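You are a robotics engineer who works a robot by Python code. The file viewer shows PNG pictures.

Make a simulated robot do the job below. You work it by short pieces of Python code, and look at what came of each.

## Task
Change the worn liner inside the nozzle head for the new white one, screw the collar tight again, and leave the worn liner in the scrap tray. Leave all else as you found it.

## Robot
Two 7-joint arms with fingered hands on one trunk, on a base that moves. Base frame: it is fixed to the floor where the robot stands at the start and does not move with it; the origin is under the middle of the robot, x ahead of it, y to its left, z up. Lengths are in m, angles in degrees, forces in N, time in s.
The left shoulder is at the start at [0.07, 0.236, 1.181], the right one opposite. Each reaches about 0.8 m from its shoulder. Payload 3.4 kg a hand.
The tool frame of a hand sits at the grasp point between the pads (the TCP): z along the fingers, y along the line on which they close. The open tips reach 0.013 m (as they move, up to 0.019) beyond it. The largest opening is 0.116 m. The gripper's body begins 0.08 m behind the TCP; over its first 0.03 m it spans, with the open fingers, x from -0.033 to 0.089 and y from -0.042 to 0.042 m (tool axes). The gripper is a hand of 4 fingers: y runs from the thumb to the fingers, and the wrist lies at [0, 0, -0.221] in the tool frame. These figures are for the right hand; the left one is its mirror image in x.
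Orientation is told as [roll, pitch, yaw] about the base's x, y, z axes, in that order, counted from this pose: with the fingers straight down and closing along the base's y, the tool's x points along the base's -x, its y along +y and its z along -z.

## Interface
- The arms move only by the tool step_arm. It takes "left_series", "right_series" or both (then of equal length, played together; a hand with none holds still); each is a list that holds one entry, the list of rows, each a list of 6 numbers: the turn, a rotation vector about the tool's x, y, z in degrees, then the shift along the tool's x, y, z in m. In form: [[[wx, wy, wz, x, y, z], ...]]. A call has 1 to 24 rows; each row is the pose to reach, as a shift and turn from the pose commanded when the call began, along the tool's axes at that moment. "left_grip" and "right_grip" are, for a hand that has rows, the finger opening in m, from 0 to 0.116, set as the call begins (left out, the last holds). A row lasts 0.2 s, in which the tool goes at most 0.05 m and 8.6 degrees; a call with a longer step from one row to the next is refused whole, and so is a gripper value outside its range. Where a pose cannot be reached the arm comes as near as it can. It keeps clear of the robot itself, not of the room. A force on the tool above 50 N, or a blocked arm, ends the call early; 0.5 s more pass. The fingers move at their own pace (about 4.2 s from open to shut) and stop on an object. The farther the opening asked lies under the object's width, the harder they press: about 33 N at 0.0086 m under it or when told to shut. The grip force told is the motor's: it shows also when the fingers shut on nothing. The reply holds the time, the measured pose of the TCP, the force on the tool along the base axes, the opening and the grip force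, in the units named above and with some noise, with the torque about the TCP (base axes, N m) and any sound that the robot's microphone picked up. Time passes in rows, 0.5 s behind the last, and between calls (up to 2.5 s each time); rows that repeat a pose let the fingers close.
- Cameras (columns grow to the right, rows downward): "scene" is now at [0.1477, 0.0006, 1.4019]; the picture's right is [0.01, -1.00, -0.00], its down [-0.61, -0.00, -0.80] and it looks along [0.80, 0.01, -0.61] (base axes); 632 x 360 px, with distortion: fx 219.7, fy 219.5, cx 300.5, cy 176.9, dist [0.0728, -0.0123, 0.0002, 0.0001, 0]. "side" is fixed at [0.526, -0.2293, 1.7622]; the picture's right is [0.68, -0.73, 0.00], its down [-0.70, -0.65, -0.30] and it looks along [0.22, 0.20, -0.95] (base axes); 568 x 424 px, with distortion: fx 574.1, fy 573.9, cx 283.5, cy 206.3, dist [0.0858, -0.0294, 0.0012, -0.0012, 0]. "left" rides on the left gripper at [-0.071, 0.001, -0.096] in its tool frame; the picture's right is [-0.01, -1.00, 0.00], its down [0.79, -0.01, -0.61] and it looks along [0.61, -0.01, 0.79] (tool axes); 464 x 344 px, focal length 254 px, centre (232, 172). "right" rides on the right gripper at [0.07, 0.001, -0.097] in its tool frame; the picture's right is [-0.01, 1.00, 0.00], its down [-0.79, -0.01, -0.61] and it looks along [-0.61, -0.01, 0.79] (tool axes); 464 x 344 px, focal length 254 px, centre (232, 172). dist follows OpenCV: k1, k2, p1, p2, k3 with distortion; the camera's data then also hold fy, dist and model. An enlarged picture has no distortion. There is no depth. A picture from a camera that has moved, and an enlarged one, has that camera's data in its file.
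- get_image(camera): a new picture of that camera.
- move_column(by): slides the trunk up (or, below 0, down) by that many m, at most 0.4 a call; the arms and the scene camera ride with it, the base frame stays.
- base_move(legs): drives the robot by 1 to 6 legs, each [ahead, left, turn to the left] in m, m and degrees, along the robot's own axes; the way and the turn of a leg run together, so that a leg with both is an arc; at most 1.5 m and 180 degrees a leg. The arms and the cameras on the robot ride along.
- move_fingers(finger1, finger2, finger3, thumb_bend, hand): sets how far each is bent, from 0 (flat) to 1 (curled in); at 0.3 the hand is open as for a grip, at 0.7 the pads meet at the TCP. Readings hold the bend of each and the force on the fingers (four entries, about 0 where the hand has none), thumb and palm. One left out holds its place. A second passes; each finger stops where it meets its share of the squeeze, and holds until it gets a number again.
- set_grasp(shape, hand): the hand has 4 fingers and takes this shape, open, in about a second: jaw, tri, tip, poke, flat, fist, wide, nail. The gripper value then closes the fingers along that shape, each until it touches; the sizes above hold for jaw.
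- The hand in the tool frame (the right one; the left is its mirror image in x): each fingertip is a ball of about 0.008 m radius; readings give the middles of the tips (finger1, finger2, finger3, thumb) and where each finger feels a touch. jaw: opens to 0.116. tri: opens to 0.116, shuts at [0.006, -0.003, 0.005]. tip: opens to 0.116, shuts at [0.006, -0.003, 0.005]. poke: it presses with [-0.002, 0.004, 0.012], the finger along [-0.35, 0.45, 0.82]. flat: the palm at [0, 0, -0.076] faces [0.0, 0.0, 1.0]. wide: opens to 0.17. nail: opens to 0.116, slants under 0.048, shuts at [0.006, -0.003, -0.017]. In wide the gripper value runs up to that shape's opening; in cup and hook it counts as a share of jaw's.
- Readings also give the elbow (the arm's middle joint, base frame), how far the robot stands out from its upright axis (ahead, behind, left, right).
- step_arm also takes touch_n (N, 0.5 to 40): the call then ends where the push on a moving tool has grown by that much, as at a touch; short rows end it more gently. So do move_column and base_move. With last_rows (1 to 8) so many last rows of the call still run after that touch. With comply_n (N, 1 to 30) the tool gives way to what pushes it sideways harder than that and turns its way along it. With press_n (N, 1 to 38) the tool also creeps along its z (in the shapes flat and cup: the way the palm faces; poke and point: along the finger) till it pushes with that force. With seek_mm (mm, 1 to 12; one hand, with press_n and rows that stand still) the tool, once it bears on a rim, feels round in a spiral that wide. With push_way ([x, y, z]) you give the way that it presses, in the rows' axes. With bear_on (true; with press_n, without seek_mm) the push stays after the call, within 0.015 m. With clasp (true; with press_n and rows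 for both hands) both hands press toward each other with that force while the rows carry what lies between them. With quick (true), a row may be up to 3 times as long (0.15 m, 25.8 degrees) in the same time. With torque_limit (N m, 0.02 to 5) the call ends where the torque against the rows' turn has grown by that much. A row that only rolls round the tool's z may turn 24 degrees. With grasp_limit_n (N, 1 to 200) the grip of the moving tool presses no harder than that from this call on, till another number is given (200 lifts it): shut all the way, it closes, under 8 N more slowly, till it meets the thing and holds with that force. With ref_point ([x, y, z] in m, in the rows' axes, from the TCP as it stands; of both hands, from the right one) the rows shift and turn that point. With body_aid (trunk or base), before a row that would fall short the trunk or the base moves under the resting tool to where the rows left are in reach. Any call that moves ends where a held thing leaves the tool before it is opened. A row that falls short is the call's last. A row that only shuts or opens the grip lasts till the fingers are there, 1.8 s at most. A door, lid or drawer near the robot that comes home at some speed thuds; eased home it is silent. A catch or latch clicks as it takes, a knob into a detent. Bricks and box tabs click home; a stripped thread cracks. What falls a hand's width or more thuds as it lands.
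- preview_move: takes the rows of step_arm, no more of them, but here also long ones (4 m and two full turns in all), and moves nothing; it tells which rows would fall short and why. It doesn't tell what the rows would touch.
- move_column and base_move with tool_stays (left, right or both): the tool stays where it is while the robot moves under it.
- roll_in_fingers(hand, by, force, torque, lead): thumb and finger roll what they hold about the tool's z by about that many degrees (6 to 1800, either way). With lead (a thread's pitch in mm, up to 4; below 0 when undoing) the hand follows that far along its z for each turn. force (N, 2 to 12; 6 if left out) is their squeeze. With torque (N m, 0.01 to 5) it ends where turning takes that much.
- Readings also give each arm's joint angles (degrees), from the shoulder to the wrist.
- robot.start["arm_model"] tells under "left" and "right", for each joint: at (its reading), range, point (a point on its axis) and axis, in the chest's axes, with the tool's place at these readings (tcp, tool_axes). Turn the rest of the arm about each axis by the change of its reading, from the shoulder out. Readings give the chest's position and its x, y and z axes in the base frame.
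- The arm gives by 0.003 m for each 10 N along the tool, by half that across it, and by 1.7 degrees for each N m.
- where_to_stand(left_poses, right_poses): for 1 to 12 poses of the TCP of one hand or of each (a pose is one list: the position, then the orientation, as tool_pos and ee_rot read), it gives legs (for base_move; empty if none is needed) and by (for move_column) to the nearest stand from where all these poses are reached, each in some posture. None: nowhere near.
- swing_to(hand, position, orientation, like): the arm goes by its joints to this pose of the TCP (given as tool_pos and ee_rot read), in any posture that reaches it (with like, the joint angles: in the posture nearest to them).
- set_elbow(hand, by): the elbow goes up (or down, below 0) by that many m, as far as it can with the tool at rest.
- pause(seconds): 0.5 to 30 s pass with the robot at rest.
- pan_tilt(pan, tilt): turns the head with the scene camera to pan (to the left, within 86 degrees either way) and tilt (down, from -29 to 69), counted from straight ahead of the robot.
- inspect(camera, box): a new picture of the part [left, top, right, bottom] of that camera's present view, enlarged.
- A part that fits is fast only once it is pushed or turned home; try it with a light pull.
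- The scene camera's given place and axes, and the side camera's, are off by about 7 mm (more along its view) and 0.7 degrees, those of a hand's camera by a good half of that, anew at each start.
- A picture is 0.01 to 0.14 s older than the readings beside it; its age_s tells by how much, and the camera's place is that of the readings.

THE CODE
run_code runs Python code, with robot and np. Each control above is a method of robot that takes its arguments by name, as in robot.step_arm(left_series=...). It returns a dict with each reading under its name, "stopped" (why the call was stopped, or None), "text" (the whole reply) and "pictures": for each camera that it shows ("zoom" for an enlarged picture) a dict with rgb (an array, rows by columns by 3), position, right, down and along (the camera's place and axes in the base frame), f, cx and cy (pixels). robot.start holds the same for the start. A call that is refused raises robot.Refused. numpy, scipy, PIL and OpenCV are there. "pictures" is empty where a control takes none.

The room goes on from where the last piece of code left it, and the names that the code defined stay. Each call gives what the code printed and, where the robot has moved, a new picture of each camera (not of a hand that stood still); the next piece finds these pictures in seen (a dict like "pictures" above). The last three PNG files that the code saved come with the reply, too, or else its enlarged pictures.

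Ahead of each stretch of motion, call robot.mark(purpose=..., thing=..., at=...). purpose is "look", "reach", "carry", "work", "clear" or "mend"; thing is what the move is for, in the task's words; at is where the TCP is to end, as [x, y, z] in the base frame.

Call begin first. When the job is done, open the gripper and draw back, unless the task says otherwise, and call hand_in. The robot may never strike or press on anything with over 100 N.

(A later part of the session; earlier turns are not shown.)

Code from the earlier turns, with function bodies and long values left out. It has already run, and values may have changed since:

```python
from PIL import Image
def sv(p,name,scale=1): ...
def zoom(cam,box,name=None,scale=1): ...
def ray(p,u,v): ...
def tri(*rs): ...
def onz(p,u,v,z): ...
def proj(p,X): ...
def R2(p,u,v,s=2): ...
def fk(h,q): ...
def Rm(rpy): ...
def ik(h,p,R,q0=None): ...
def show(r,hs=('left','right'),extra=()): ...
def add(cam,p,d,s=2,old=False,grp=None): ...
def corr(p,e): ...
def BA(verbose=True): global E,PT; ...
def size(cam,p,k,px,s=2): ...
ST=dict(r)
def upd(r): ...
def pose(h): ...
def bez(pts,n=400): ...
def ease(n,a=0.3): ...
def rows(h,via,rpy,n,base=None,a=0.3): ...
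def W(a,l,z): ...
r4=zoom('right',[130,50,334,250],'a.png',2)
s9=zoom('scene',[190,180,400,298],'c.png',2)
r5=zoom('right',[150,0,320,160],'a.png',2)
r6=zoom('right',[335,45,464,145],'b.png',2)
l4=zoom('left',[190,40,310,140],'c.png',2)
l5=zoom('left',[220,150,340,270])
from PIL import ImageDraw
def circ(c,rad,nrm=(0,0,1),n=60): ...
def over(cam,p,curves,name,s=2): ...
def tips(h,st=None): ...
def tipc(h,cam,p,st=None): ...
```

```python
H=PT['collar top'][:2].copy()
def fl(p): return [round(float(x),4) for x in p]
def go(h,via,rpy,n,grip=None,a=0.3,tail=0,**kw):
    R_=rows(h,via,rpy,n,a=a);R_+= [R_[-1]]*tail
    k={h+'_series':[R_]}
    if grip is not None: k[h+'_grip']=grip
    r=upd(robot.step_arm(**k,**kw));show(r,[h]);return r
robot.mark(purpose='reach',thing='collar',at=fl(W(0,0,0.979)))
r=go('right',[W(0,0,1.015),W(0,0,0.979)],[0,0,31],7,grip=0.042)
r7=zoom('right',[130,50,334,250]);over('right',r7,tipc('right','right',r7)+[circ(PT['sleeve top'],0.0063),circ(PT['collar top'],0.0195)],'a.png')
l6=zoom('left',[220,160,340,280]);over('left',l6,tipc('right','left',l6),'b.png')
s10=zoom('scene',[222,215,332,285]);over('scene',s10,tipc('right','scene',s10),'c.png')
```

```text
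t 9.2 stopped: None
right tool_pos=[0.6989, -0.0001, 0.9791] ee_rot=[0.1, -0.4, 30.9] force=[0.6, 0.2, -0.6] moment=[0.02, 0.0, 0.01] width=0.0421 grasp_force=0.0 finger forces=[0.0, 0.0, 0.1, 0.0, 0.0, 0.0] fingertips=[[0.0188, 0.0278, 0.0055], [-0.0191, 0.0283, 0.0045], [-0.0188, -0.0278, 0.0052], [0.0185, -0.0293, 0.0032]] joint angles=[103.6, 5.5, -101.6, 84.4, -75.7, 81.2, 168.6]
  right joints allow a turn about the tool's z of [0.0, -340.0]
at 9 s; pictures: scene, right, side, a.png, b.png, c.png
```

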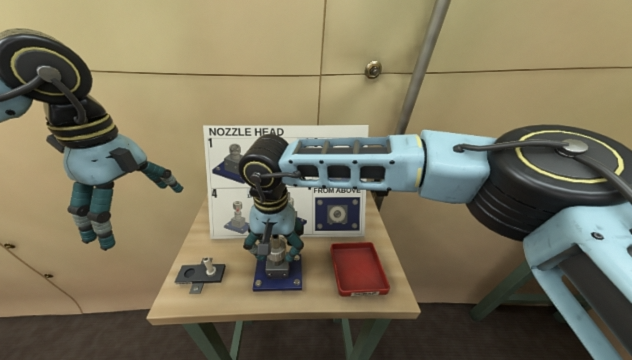

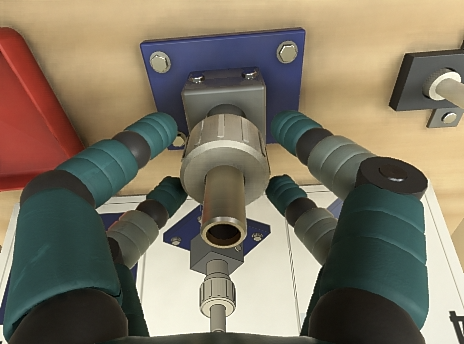

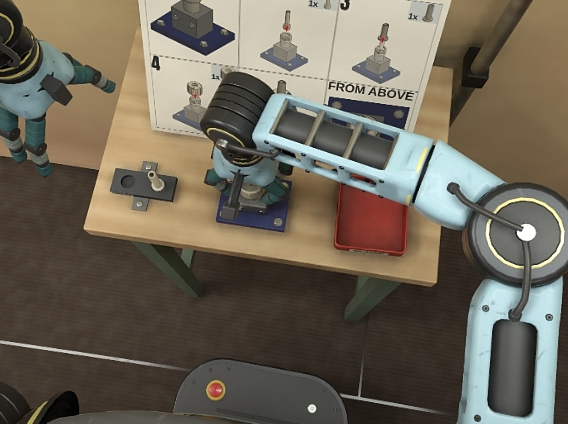

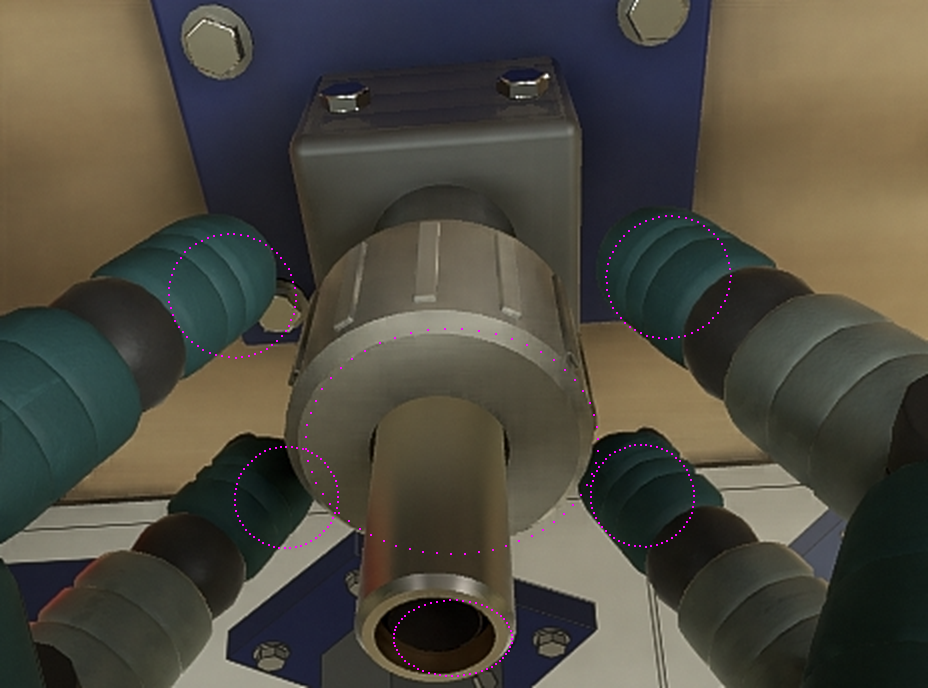

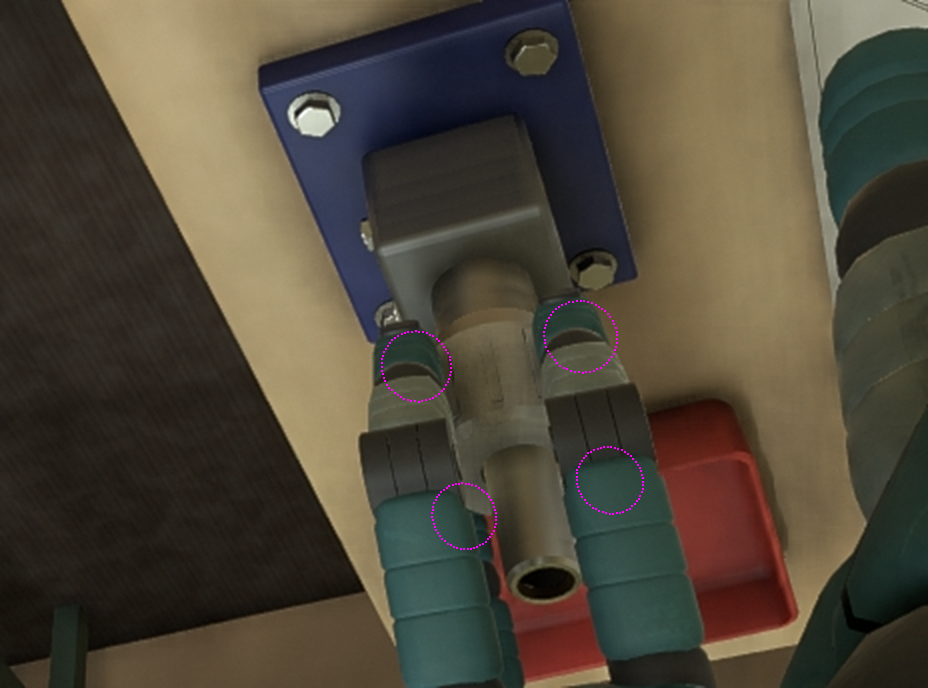

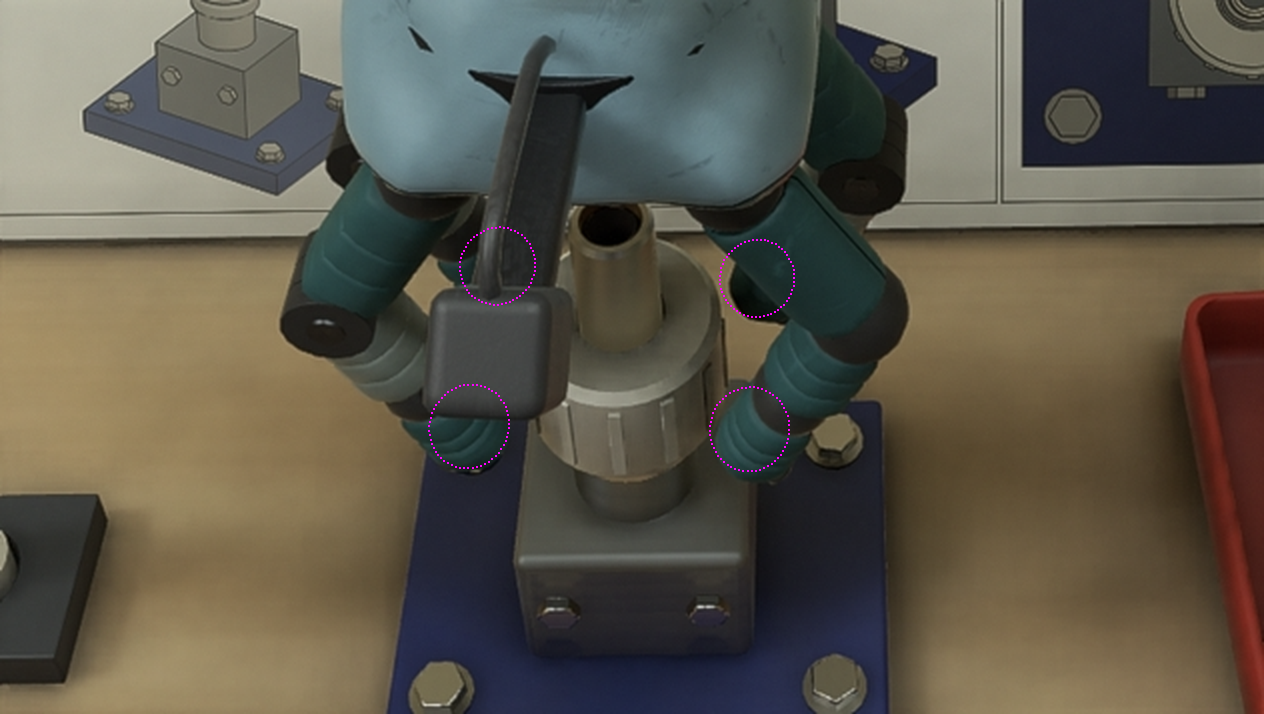

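```python
st3=dict(ST)
for i in range(3):
    g=robot.get_image(camera='right');p=g['pictures']['right'];print([k for k in g.keys()][:6],p['position'],p['along'],p['right'])
Z=[0,0,0,0,0,0]
r=upd(robot.step_arm(right_series=[[Z]*2],right_grip=0.012));print(r['text'])
r8=zoom('right',[130,50,334,260],'a.png',2)
```

```text
['stopped', 'text', 'taken', 'pictures'] [ 0.637  -0.0365  1.0758] [ 0.5268  0.3095 -0.7916] [-0.5052  0.8631  0.0012]
['stopped', 'text', 'taken', 'pictures'] [ 0.637  -0.0365  1.0758] [ 0.5268  0.3095 -0.7916] [-0.5052  0.8631  0.0012]
['stopped', 'text', 'taken', 'pictures'] [ 0.637  -0.0365  1.0758] [ 0.5268  0.3095 -0.7916] [-0.5052  0.8631  0.0012]
clock: 10.9
left_tool_pos: [0.5734, 0.1925, 1.1012]
left_ee_rot: [0.0, 0.3, 103.2]
left_force: [-0.1, -0.6, 0.2]
left_mean force: [0.05, 0.03, 0.14]
left_moment: [-0.01, -0.02, -0.01]
left_width: 0.1159
left_grasp_force: 0.1
left_shape: jaw
left_bend: [0.3, 0.3, 0.3, 0.3]
left_finger forces: [0.1, 0.0, 0.0, 0.0, 0.1, 0.0]
left_fingertips: [[-0.0187, 0.0658, 0.005], [0.0188, 0.0665, 0.0048], [0.0193, -0.0655, 0.0056], [-0.019, -0.0659, 0.0042]]
left_joint angles: [114.3, 63.0, -93.1, 105.5, -74.1, 104.5, 24.4]
left_elbow: [0.2772, 0.2171, 1.2421]
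right_tool_pos: [0.699, 0.0006, 0.977]
right_ee_rot: [0.3, -0.2, 31.0]
right_force: [0.7, 0.7, -3.0]
right_mean force: [0.43, -0.02, -0.21]
right_moment: [0.04, -0.02, 0.06]
right_width: 0.0256
right_grasp_force: 33.0
right_shape: jaw
right_bend: [0.65, 0.64, 0.64, 0.62]
right_finger forces: [29.7, 29.9, 30.0, 0.0, 27.9, 0.1]
right_fingertips: [[0.0193, 0.016, 0.0032], [-0.0187, 0.0169, 0.003], [-0.0189, -0.0179, 0.005], [0.019, -0.0161, 0.0019]]
right_touch: [[0.0162, 0.0124, 0.003], [-0.0158, 0.0126, 0.0029], [-0.0153, -0.0142, 0.0037], [0.0168, -0.0129, 0.0021]]
right_joint angles: [103.5, 5.7, -101.6, 84.7, -75.8, 80.9, 168.5]
right_elbow: [0.7704, -0.2972, 1.2385]
right joints allow a turn about the tool's z of: [0.0, -340.0]
trunk travel left (down, up): [-0.688, 0.252]
robot x, y, heading: [0.3618, -0.2861, 32.9]
stands out: [0.52, 0.263, 0.534, 0.298]
chest position: [0.3619, -0.2819, 1.1799]
chest axes: [[0.8388, 0.5444, -0.0039], [-0.5444, 0.8388, -0.0014], [0.0025, 0.0033, 1.0]]
head pan, tilt: [0.4, 37.2]
at 11 s; pictures: scene, right, side, a.png
```

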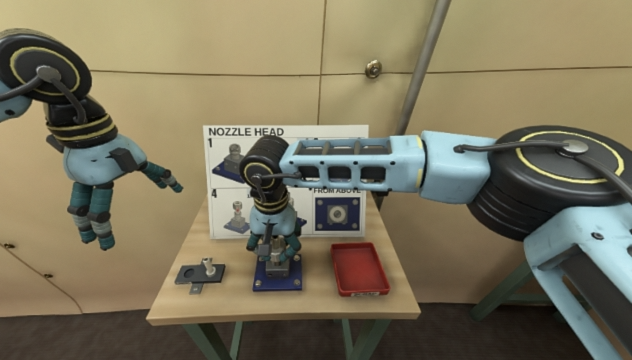

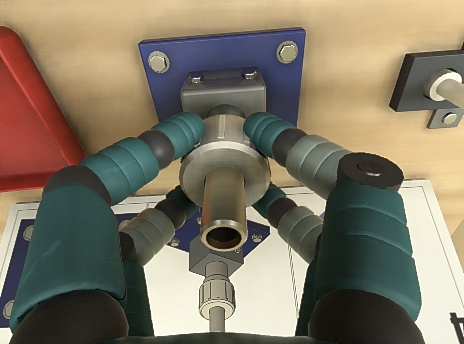

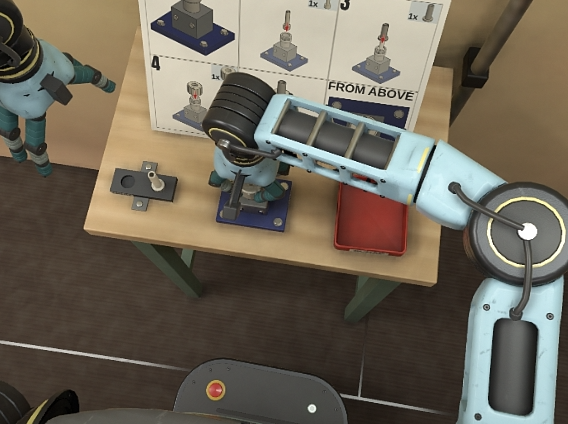

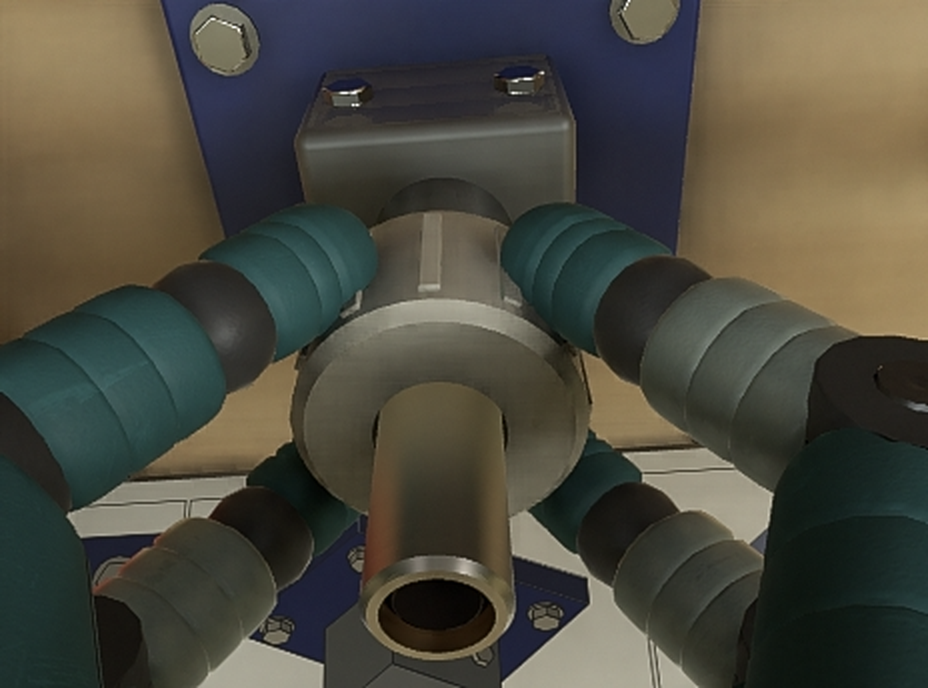

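```python
def show(r,hs=('left','right'),extra=()):
    skip=('elbow','trunk travel','robot x','stands out','chest axes','head pan','_shape','_bend','chest pos')
    other=[x for x in('left','right') if x not in hs]
    print(' | '.join(l for l in r['text'].split('\n') if not any(s in l.split(':')[0] for s in skip) and not any(l.startswith(o) for o in other)).replace('right_','R_').replace('left_','L_'),'| stopped:',r['stopped'])
def turn(angs,pitch=0.0025,dz0=0,**kw):
    R_=[[0,0,float(a),0,0,float(a/360*pitch+dz0)] for a in angs]
    r=upd(robot.step_arm(right_series=[R_],**kw));show(r,['right']);return r
robot.mark(purpose='work',thing='collar',at=fl(W(0,0,0.979)))
r=turn([-3,-8,-15,-23,-30],torque_limit=2.5)
r9=zoom('right',[130,50,334,260],'a.png',2)
```

```text
clock: 12.4 | R_tool_pos: [0.6989, 0.0004, 0.9773] | R_ee_rot: [0.2, -0.3, 60.8] | R_force: [3.3, 1.6, -5.4] | R_moment: [0.05, 0.03, -0.05] | R_width: 0.0256 | R_grasp_force: 33.2 | R_finger forces: [28.1, 30.4, 30.4, 0.1, 28.3, 0.1] | R_fingertips: [[0.0193, 0.016, 0.0032], [-0.0187, 0.0169, 0.003], [-0.0185, -0.0175, 0.0041], [0.019, -0.0161, 0.0019]] | R_touch: [[0.0155, 0.0125, 0.0029], [-0.0157, 0.0134, 0.0031], [-0.0144, -0.0148, 0.0038], [0.0159, -0.0131, 0.0021]] | R_joint angles: [102.1, 5.9, -99.8, 84.8, -77.5, 82.5, 139.1] | right joints allow a turn about the tool's z of: [30.0, -310.0] | stopped: None
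at 12 s; pictures: scene, right, side, a.png
```

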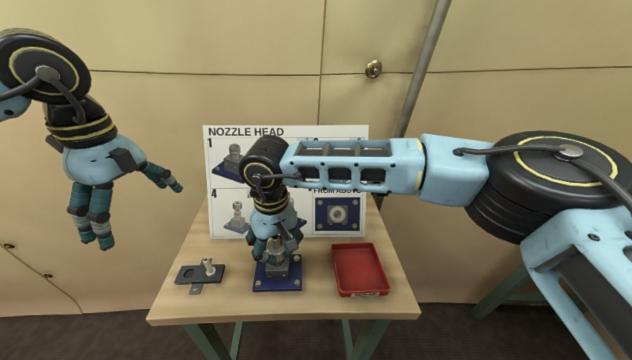

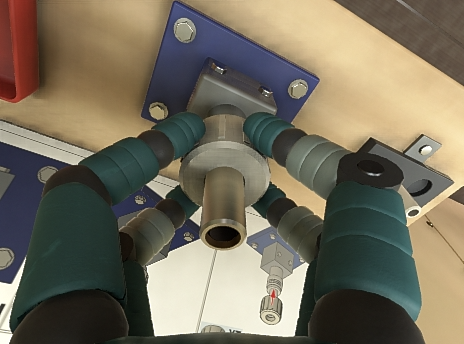

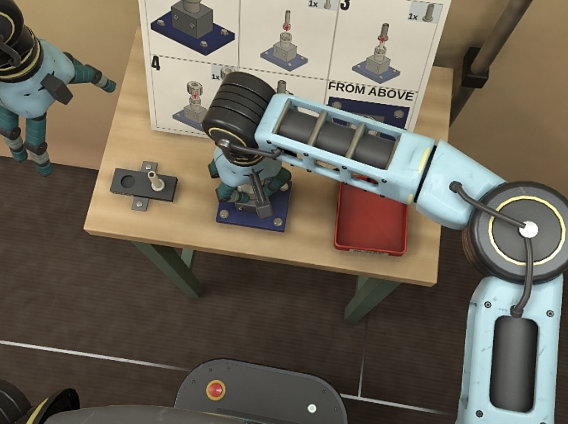

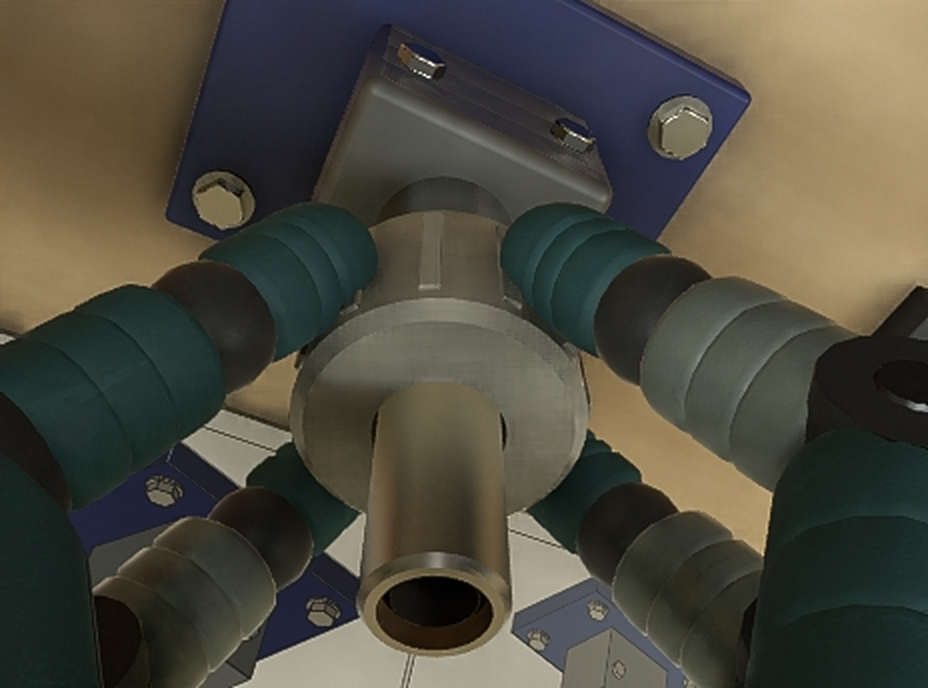

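```python
def prof(total,vmax=23.0,a=0.15):
    n=int(np.ceil(abs(total)/vmax/(1-a)));return ease(max(n,2),a)*total
r=turn(prof(-300),torque_limit=1.5)
r10=zoom('right',[130,50,334,260],'a.png',2)
s11=zoom('scene',[222,215,332,285],'b.png',2)
l7=zoom('left',[220,160,340,280],'c.png',2)
```

```text
clock: 16.1 | R_tool_pos: [0.6998, 0.001, 0.9796] | R_ee_rot: [0.4, -0.3, 1.1] | R_force: [0.5, 3.3, -5.5] | R_moment: [0.07, -0.08, -0.06] | R_width: 0.0252 | R_grasp_force: 33.2 | R_finger forces: [31.3, 34.2, 32.5, 0.0, 30.7, 0.0] | R_fingertips: [[0.0193, 0.016, 0.0032], [-0.0192, 0.0155, 0.0035], [-0.0187, -0.0164, 0.0035], [0.019, -0.0161, 0.0019]] | R_touch: [[0.0146, 0.0124, 0.0035], [-0.0164, 0.0133, 0.0028], [-0.0158, -0.014, 0.0025], [0.0161, -0.0128, 0.0011]] | R_joint angles: [93.7, 6.9, -90.2, 85.1, -86.9, 90.1, -159.8] | right joints allow a turn about the tool's z of: [330.0, -10.0] | stopped: None
at 16 s; pictures: scene, right, side, a.png, b.png, c.png
```

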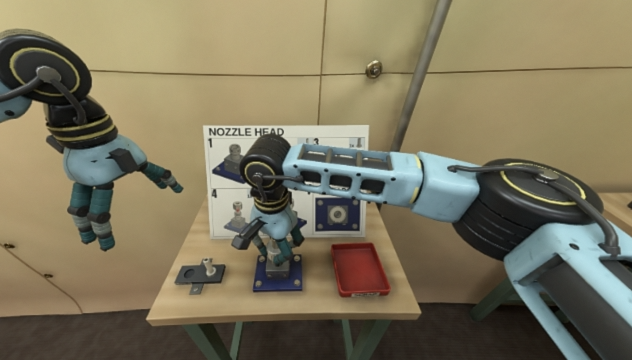

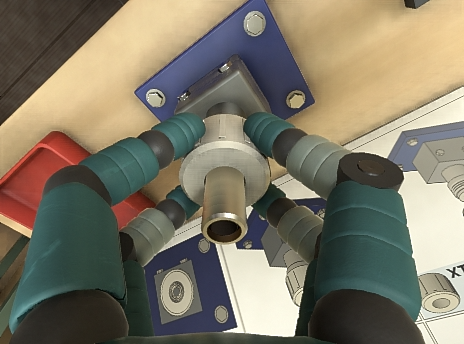

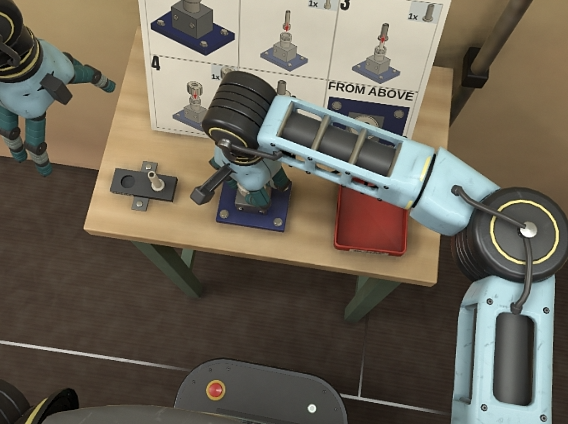

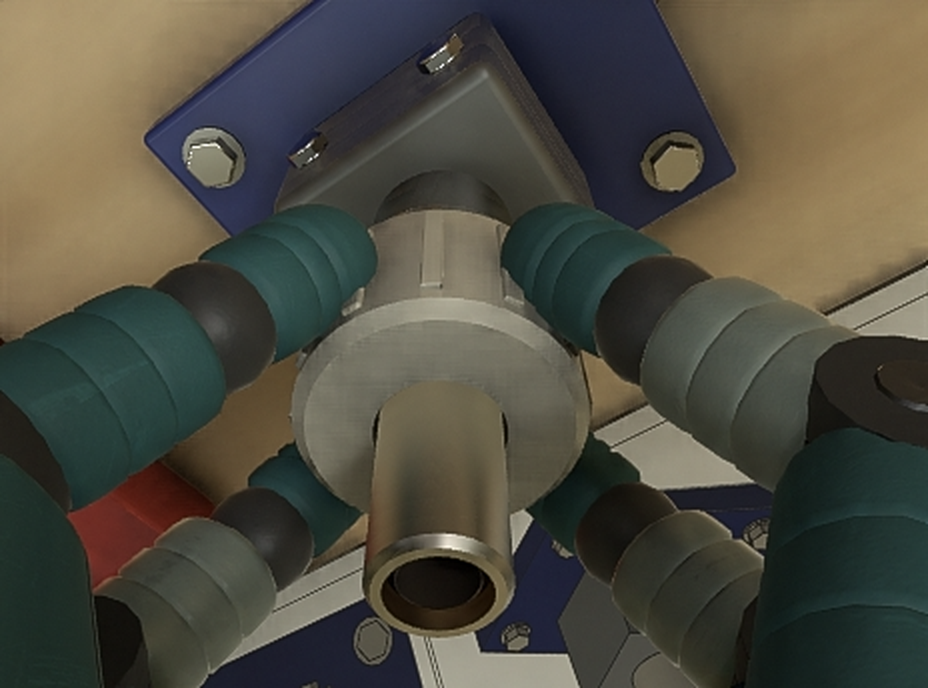

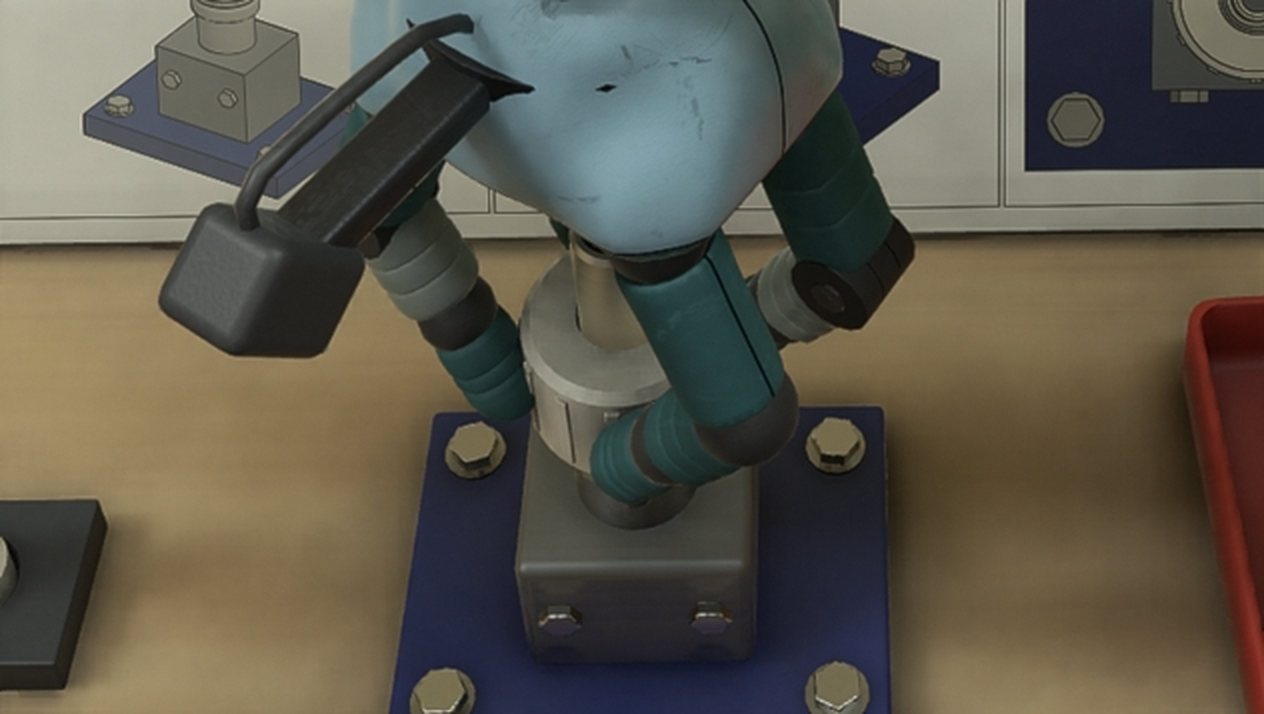

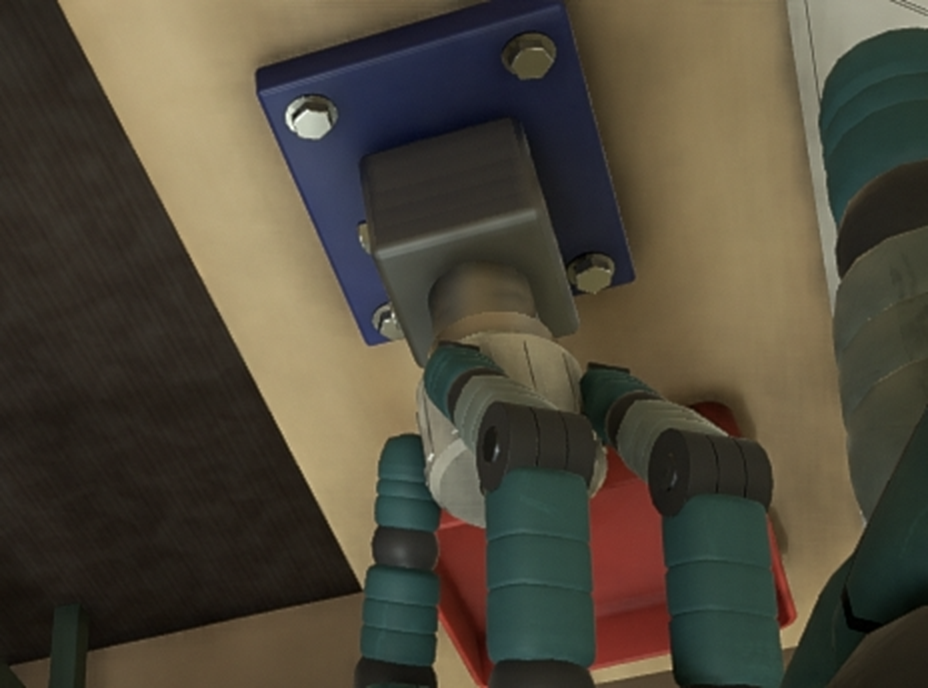

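```python
st4=dict(ST)
def rewind(total,dz=0):
    R_=[Z]+[[0,0,float(a),0,0,float(dz*a/total)] for a in prof(total,23.9,0.1)]
    r=upd(robot.step_arm(right_series=[R_],right_grip=0.040));show(r,['right']);return r
r=rewind(330)
r11=zoom('right',[130,50,334,260],'a.png',2); st5=dict(ST)
r=upd(robot.step_arm(right_series=[[Z]],right_grip=0.012));show(r,['right'])
if max(np.abs(r['right_force']))<12:
    r=turn(prof(-330),torque_limit=1.5)
r12=zoom('right',[130,50,334,260],'b.png',2)
l8=zoom('left',[220,160,340,280],'c.png',2)
```

```text
clock: 22.4 | R_tool_pos: [0.6984, -0.0021, 0.9801] | R_ee_rot: [-0.3, -0.2, 30.8] | R_force: [0.0, 0.3, -0.5] | R_moment: [0.01, 0.03, 0.04] | R_width: 0.0401 | R_grasp_force: 0.1 | R_finger forces: [0.0, 0.1, 0.1, 0.0, 0.1, 0.0] | R_fingertips: [[0.0189, 0.0275, 0.0048], [-0.0185, 0.0283, 0.0052], [-0.0186, -0.0277, 0.0047], [0.0195, -0.0282, 0.0057]] | R_joint angles: [102.0, 5.7, -99.4, 84.3, -77.6, 83.2, 168.9] | right joints allow a turn about the tool's z of: [0.0, -340.0] | stopped: None
clock: 24.1 | R_tool_pos: [0.6995, 0.0003, 0.9796] | R_ee_rot: [-0.1, -0.4, 31.0] | R_force: [1.9, 0.7, 0.1] | R_mean force: [0.97, 0.12, 0.19] | R_moment: [0.06, -0.01, 0.01] | R_width: 0.0208 | R_grasp_force: 22.8 | R_finger forces: [21.3, 24.1, 21.9, 0.1, 21.7, 0.0] | R_fingertips: [[0.0194, 0.0163, 0.0039], [-0.0185, 0.0183, 0.0041], [-0.0195, -0.0175, 0.0037], [0.0202, -0.0161, 0.0021]] | R_touch: [[0.0145, 0.013, 0.0049], [-0.0149, 0.0153, 0.0039], [-0.015, -0.0147, 0.0045], [0.0165, -0.0119, 0.0027]] | R_joint angles: [102.0, 5.8, -99.4, 84.6, -77.7, 83.1, 169.1] | right joints allow a turn about the tool's z of: [0.0, -340.0] | stopped: None
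clock: 28.1 | R_tool_pos: [0.6988, 0.001, 0.9816] | R_ee_rot: [0.1, -0.3, 0.8] | R_force: [3.5, 2.2, -1.0] | R_moment: [0.0, -0.08, -0.05] | R_width: 0.0204 | R_grasp_force: 32.0 | R_finger forces: [32.3, 38.5, 36.0, 0.1, 36.6, 0.1] | R_fingertips: [[0.0194, 0.0163, 0.0039], [-0.0195, 0.0169, 0.0038], [-0.0195, -0.0175, 0.0037], [0.0202, -0.0161, 0.0021]] | R_touch: [[0.0153, 0.0126, 0.0032], [-0.0161, 0.014, 0.0035], [-0.016, -0.0148, 0.0044], [0.0176, -0.0119, 0.0036]] | R_joint angles: [93.1, 6.5, -89.0, 84.7, -87.7, 91.5, -159.5] | right joints allow a turn about the tool's z of: [330.0, -10.0] | stopped: None
at 28 s; pictures: scene, right, side, a.png, b.png, c.png
```

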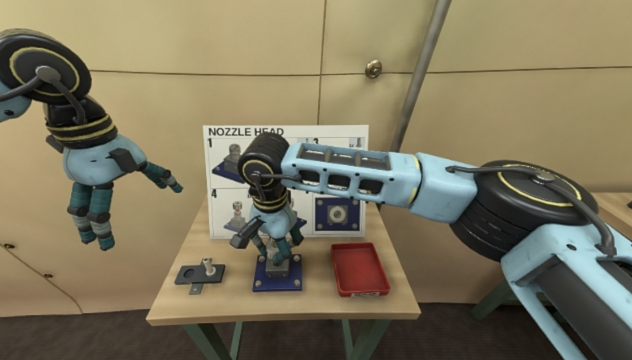

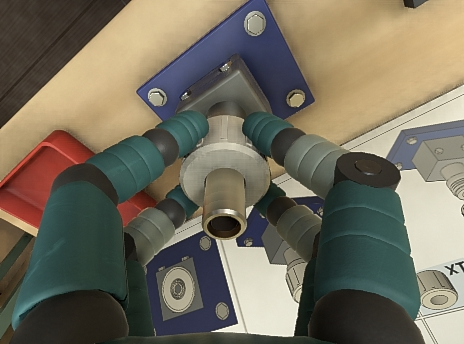

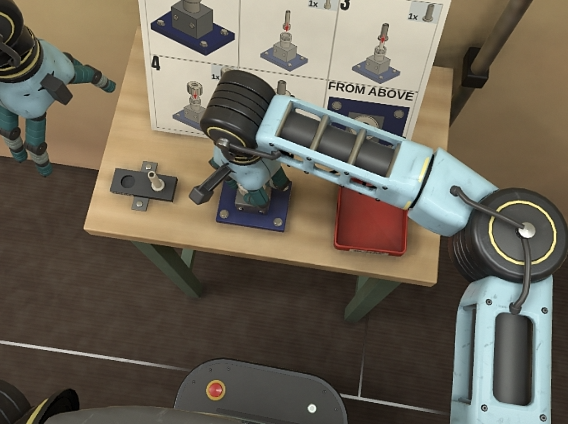

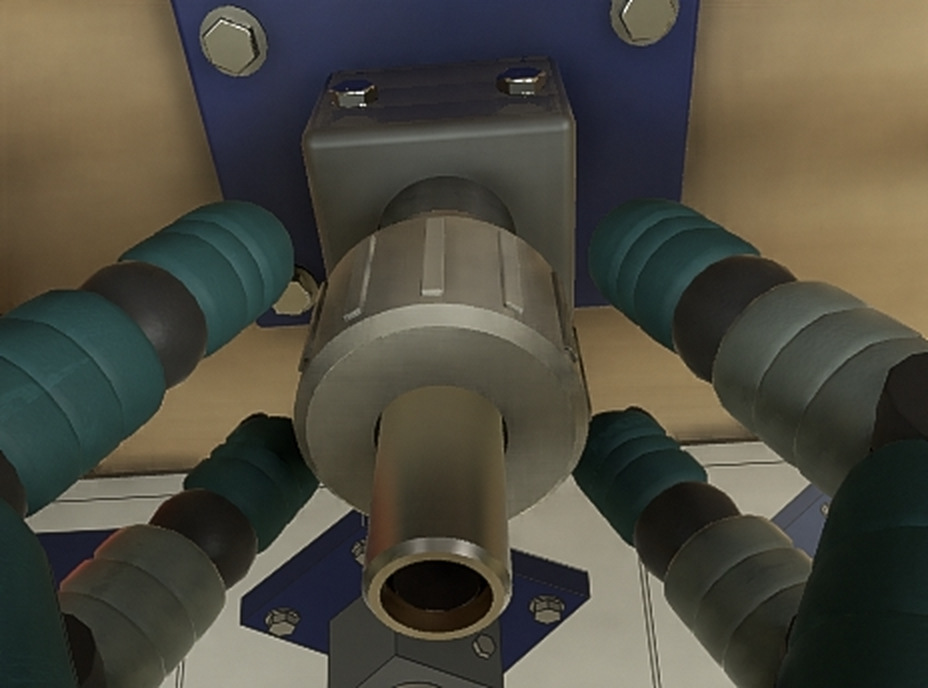

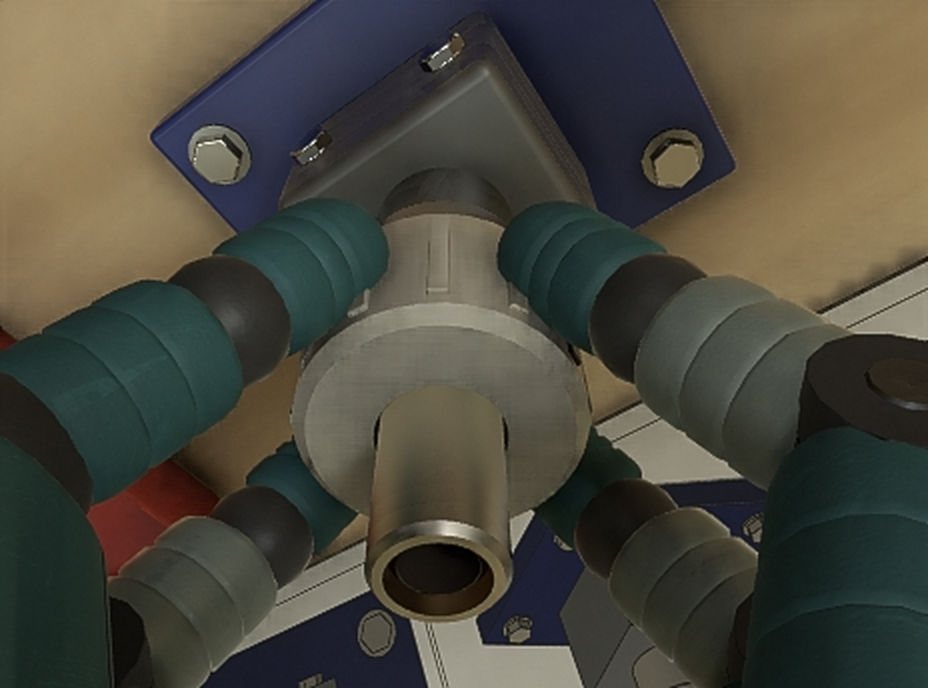

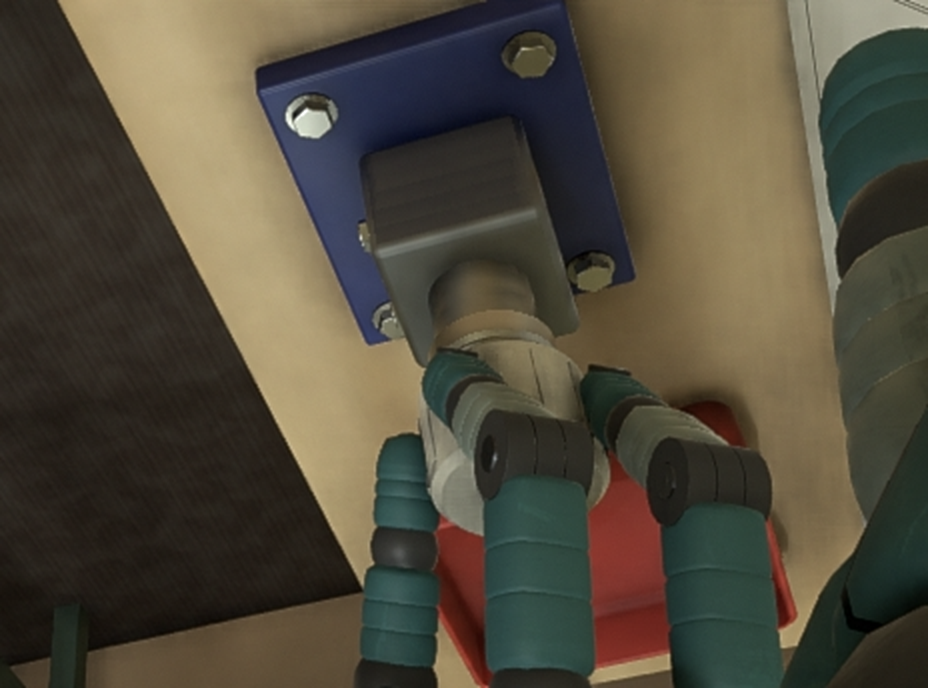

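```python
st6=dict(ST)
r=upd(robot.step_arm(right_series=[[[0,0,0,0,0,-0.0012]]]));show(r,['right'])
r13=zoom('right',[130,50,334,260],'a.png',2)
```

```text
clock: 28.9 | R_tool_pos: [0.6988, 0.0011, 0.9816] | R_ee_rot: [0.0, -0.3, 0.6] | R_force: [1.6, 1.0, -1.9] | R_moment: [0.03, -0.11, -0.03] | R_width: 0.0204 | R_grasp_force: 31.3 | R_finger forces: [32.4, 37.7, 36.3, 0.1, 37.2, 0.0] | R_fingertips: [[0.0194, 0.0163, 0.0039], [-0.0195, 0.0169, 0.0038], [-0.0195, -0.0175, 0.0037], [0.0202, -0.0161, 0.0021]] | R_touch: [[0.015, 0.0125, 0.003], [-0.0159, 0.0137, 0.0042], [-0.0156, -0.0148, 0.0043], [0.0165, -0.0121, 0.0034]] | R_joint angles: [93.1, 6.4, -89.0, 84.5, -87.6, 91.5, -159.6] | right joints allow a turn about the tool's z of: [330.0, -10.0] | stopped: None
at 29 s; pictures: scene, side, a.png
```

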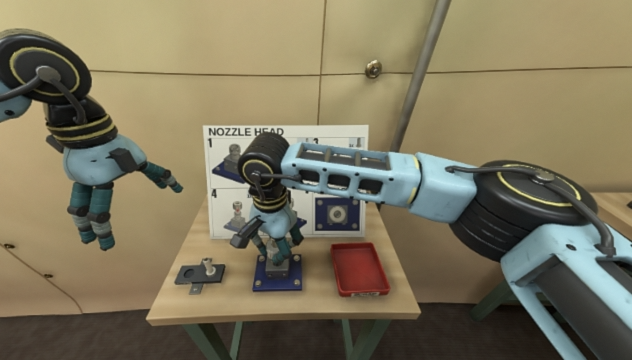

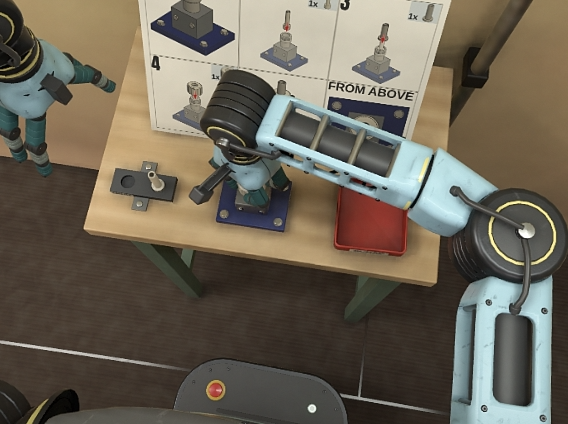

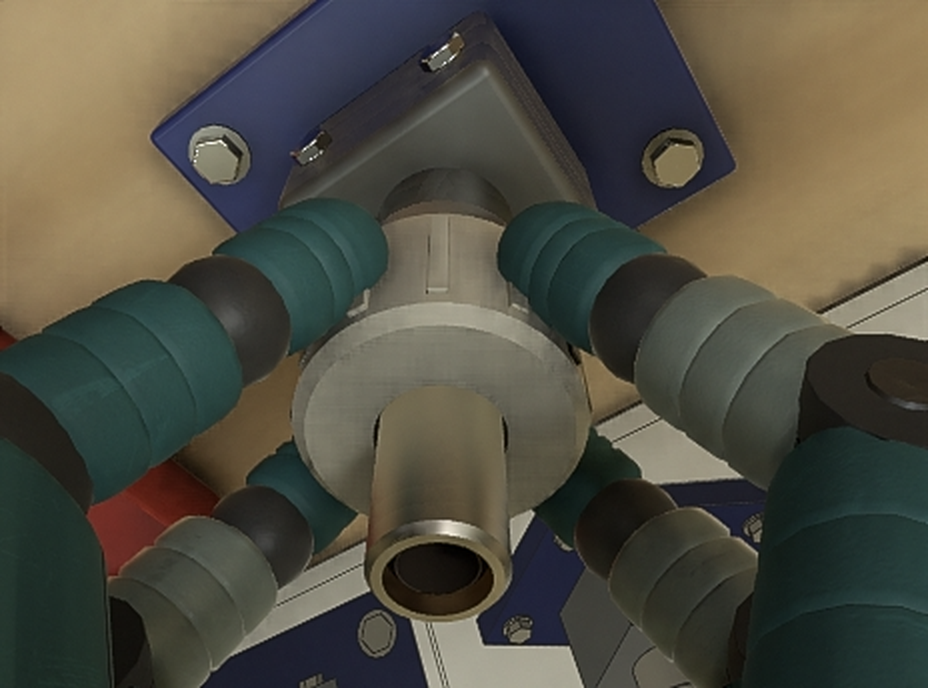

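```python
r=rewind(330,dz=0.0012)
r=upd(robot.step_arm(right_series=[[Z]],right_grip=0.012));show(r,['right'])
if max(np.abs(r['right_force']))<12:
    r=turn(prof(-330),pitch=0.0045,torque_limit=1.5)
r14=zoom('right',[130,50,334,260],'b.png',2)
l9=zoom('left',[220,160,340,280],'c.png',2)
```

```text
clock: 34.1 | R_tool_pos: [0.6981, 0.0004, 0.984] | R_ee_rot: [0.0, -0.1, 31.0] | R_force: [-0.7, -0.1, -0.4] | R_moment: [0.03, 0.03, -0.04] | R_width: 0.0411 | R_grasp_force: 0.0 | R_finger forces: [0.0, 0.0, 0.0, 0.0, 0.0, 0.1] | R_fingertips: [[0.0189, 0.028, 0.0037], [-0.0187, 0.0282, 0.0035], [-0.0195, -0.028, 0.0049], [0.0191, -0.0282, 0.0048]] | R_joint angles: [102.3, 5.6, -99.3, 84.1, -77.2, 83.4, 168.8] | right joints allow a turn about the tool's z of: [0.0, -340.0] | stopped: None
clock: 35.5 | R_tool_pos: [0.6994, -0.0011, 0.9824] | R_ee_rot: [0.1, -0.2, 31.0] | R_force: [2.5, -0.7, -0.6] | R_mean force: [1.06, -0.49, -0.05] | R_moment: [0.04, -0.04, 0.02] | R_width: 0.0207 | R_grasp_force: 32.6 | R_finger forces: [26.4, 26.7, 26.7, 0.0, 25.5, 0.0] | R_fingertips: [[0.0198, 0.0164, 0.004], [-0.0186, 0.0166, 0.0038], [-0.0193, -0.0175, 0.0039], [0.0197, -0.0147, 0.0025]] | R_touch: [[0.0153, 0.0132, 0.0041], [-0.0148, 0.0137, 0.0044], [-0.0156, -0.015, 0.0039], [0.0157, -0.0126, 0.0034]] | R_joint angles: [102.2, 5.7, -99.4, 84.2, -77.4, 83.2, 168.8] | right joints allow a turn about the tool's z of: [0.0, -340.0] | stopped: None
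clock: 39.5 | R_tool_pos: [0.6998, -0.0006, 0.9868] | R_ee_rot: [0.3, -0.2, 0.8] | R_force: [0.6, 2.9, -3.6] | R_moment: [0.06, -0.1, -0.02] | R_width: 0.0203 | R_grasp_force: 32.6 | R_finger forces: [34.0, 37.1, 34.2, 0.1, 35.9, 0.0] | R_fingertips: [[0.0198, 0.0164, 0.004], [-0.0186, 0.0166, 0.0038], [-0.0184, -0.0164, 0.0039], [0.019, -0.0143, 0.0031]] | R_touch: [[0.0158, 0.0136, 0.0036], [-0.0154, 0.0138, 0.0032], [-0.0149, -0.0141, 0.0046], [0.0164, -0.0112, 0.0027]] | R_joint angles: [93.2, 6.7, -88.7, 84.7, -87.5, 91.6, -159.9] | right joints allow a turn about the tool's z of: [330.0, -10.0] | stopped: None
at 40 s; pictures: scene, side, b.png, c.png
```

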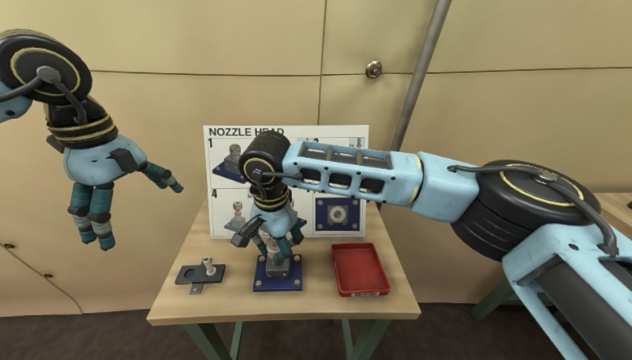

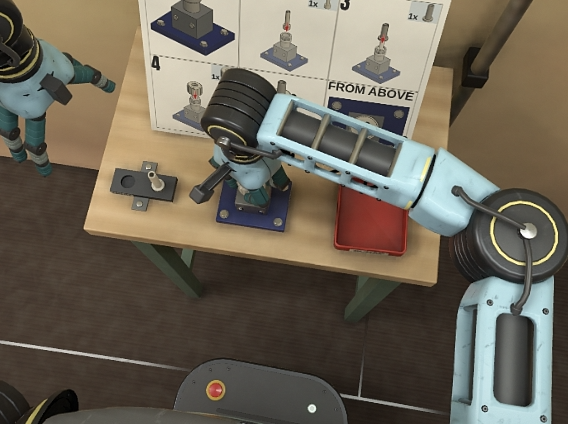

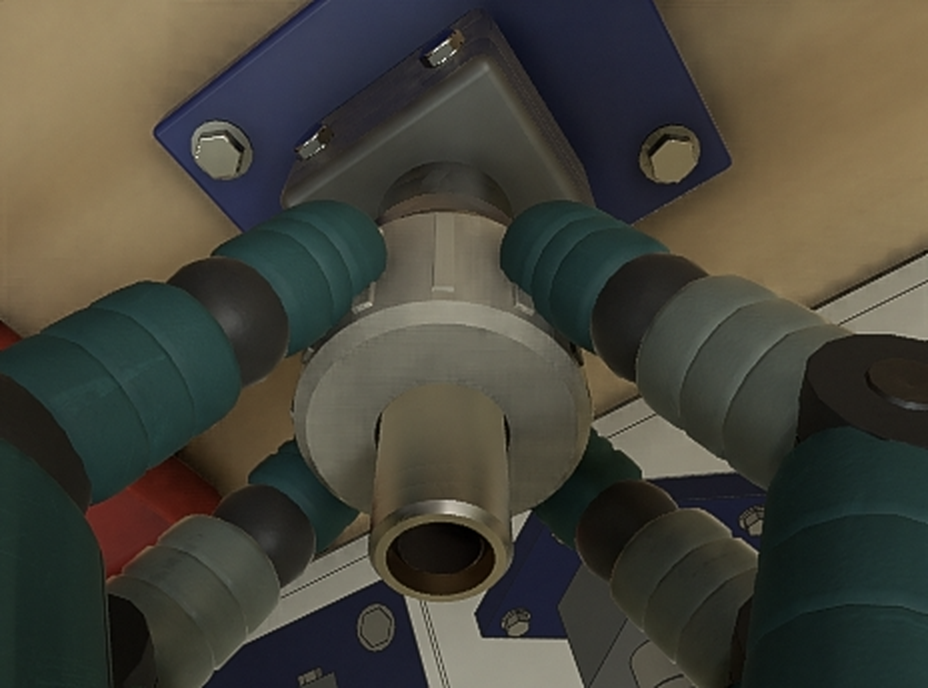

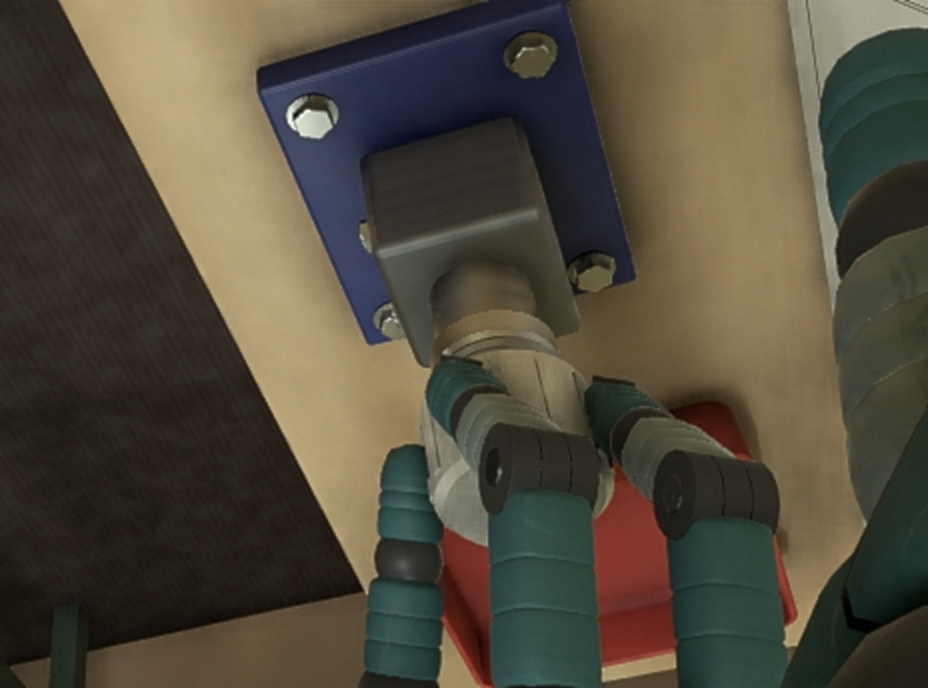

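```python
def intool(p,cam,u,v,s=2):
    d=np.array([((u+.5)/s-.5-p['cx'])/p['f'],((v+.5)/s-.5-p['cy'])/p['f'],1])
    return CT[cam][0],CT[cam][1]@d
def camtool():
    global CT
    CT={}
    for h in('left','right'):
        q=corr(robot.start['pictures'][h],E[h]);R=Rm(robot.start[h+'_ee_rot'])
        CT[h]=(R.T@(q['position']-robot.start[h+'_tool_pos']),R.T@np.array([q['right'],q['down'],q['along']]).T)
camtool()
for p,a,b in[(r8,(437,616),(440,323)),(r9,(435,612),(440,323)),(r10,(439,592),(440,321)),(r12,(439,578),(440,327)),(r14,(441,557),(440,324))]:
    o,d=intool(p,'right',*a);X=o+d*(0-o[0])/d[0];o,d=intool(p,'right',*b);Y=o+d*(0.0183-o[0])/d[0];print(X.round(4),Y.round(4),round(Y[2]-X[2],4))
r=upd(robot.pause(seconds=0.5));show(r,['right'])
```

```text
[ 0.     -0.0037 -0.0386] [ 0.0183 -0.0033 -0.0076] 0.031
[ 0.     -0.0039 -0.0381] [ 0.0183 -0.0033 -0.0076] 0.0304
[ 0.     -0.0035 -0.0353] [ 0.0183 -0.0033 -0.0072] 0.0281
[ 0.     -0.0036 -0.0333] [ 0.0183 -0.0033 -0.0086] 0.0247
[ 0.     -0.0034 -0.0301] [ 0.0183 -0.0033 -0.0079] 0.0222
clock: 40.0 | R_tool_pos: [0.6998, -0.0006, 0.9868] | R_ee_rot: [0.3, -0.2, 0.8] | R_force: [-0.7, 2.2, -3.4] | R_mean force: [0.1, 3.29, -3.41] | R_moment: [0.09, -0.02, -0.03] | R_width: 0.0203 | R_grasp_force: 32.2 | R_finger forces: [34.0, 36.5, 34.3, 0.0, 34.8, 0.0] | R_fingertips: [[0.0198, 0.0164, 0.004], [-0.0186, 0.0166, 0.0038], [-0.0184, -0.0164, 0.0039], [0.019, -0.0143, 0.0031]] | R_touch: [[0.0159, 0.0135, 0.0033], [-0.0155, 0.0129, 0.0045], [-0.0165, -0.014, 0.0031], [0.0153, -0.0119, 0.0026]] | R_joint angles: [93.2, 6.7, -88.7, 84.7, -87.5, 91.6, -159.9] | stopped: None
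at 40 s; pictures: scene, side
```

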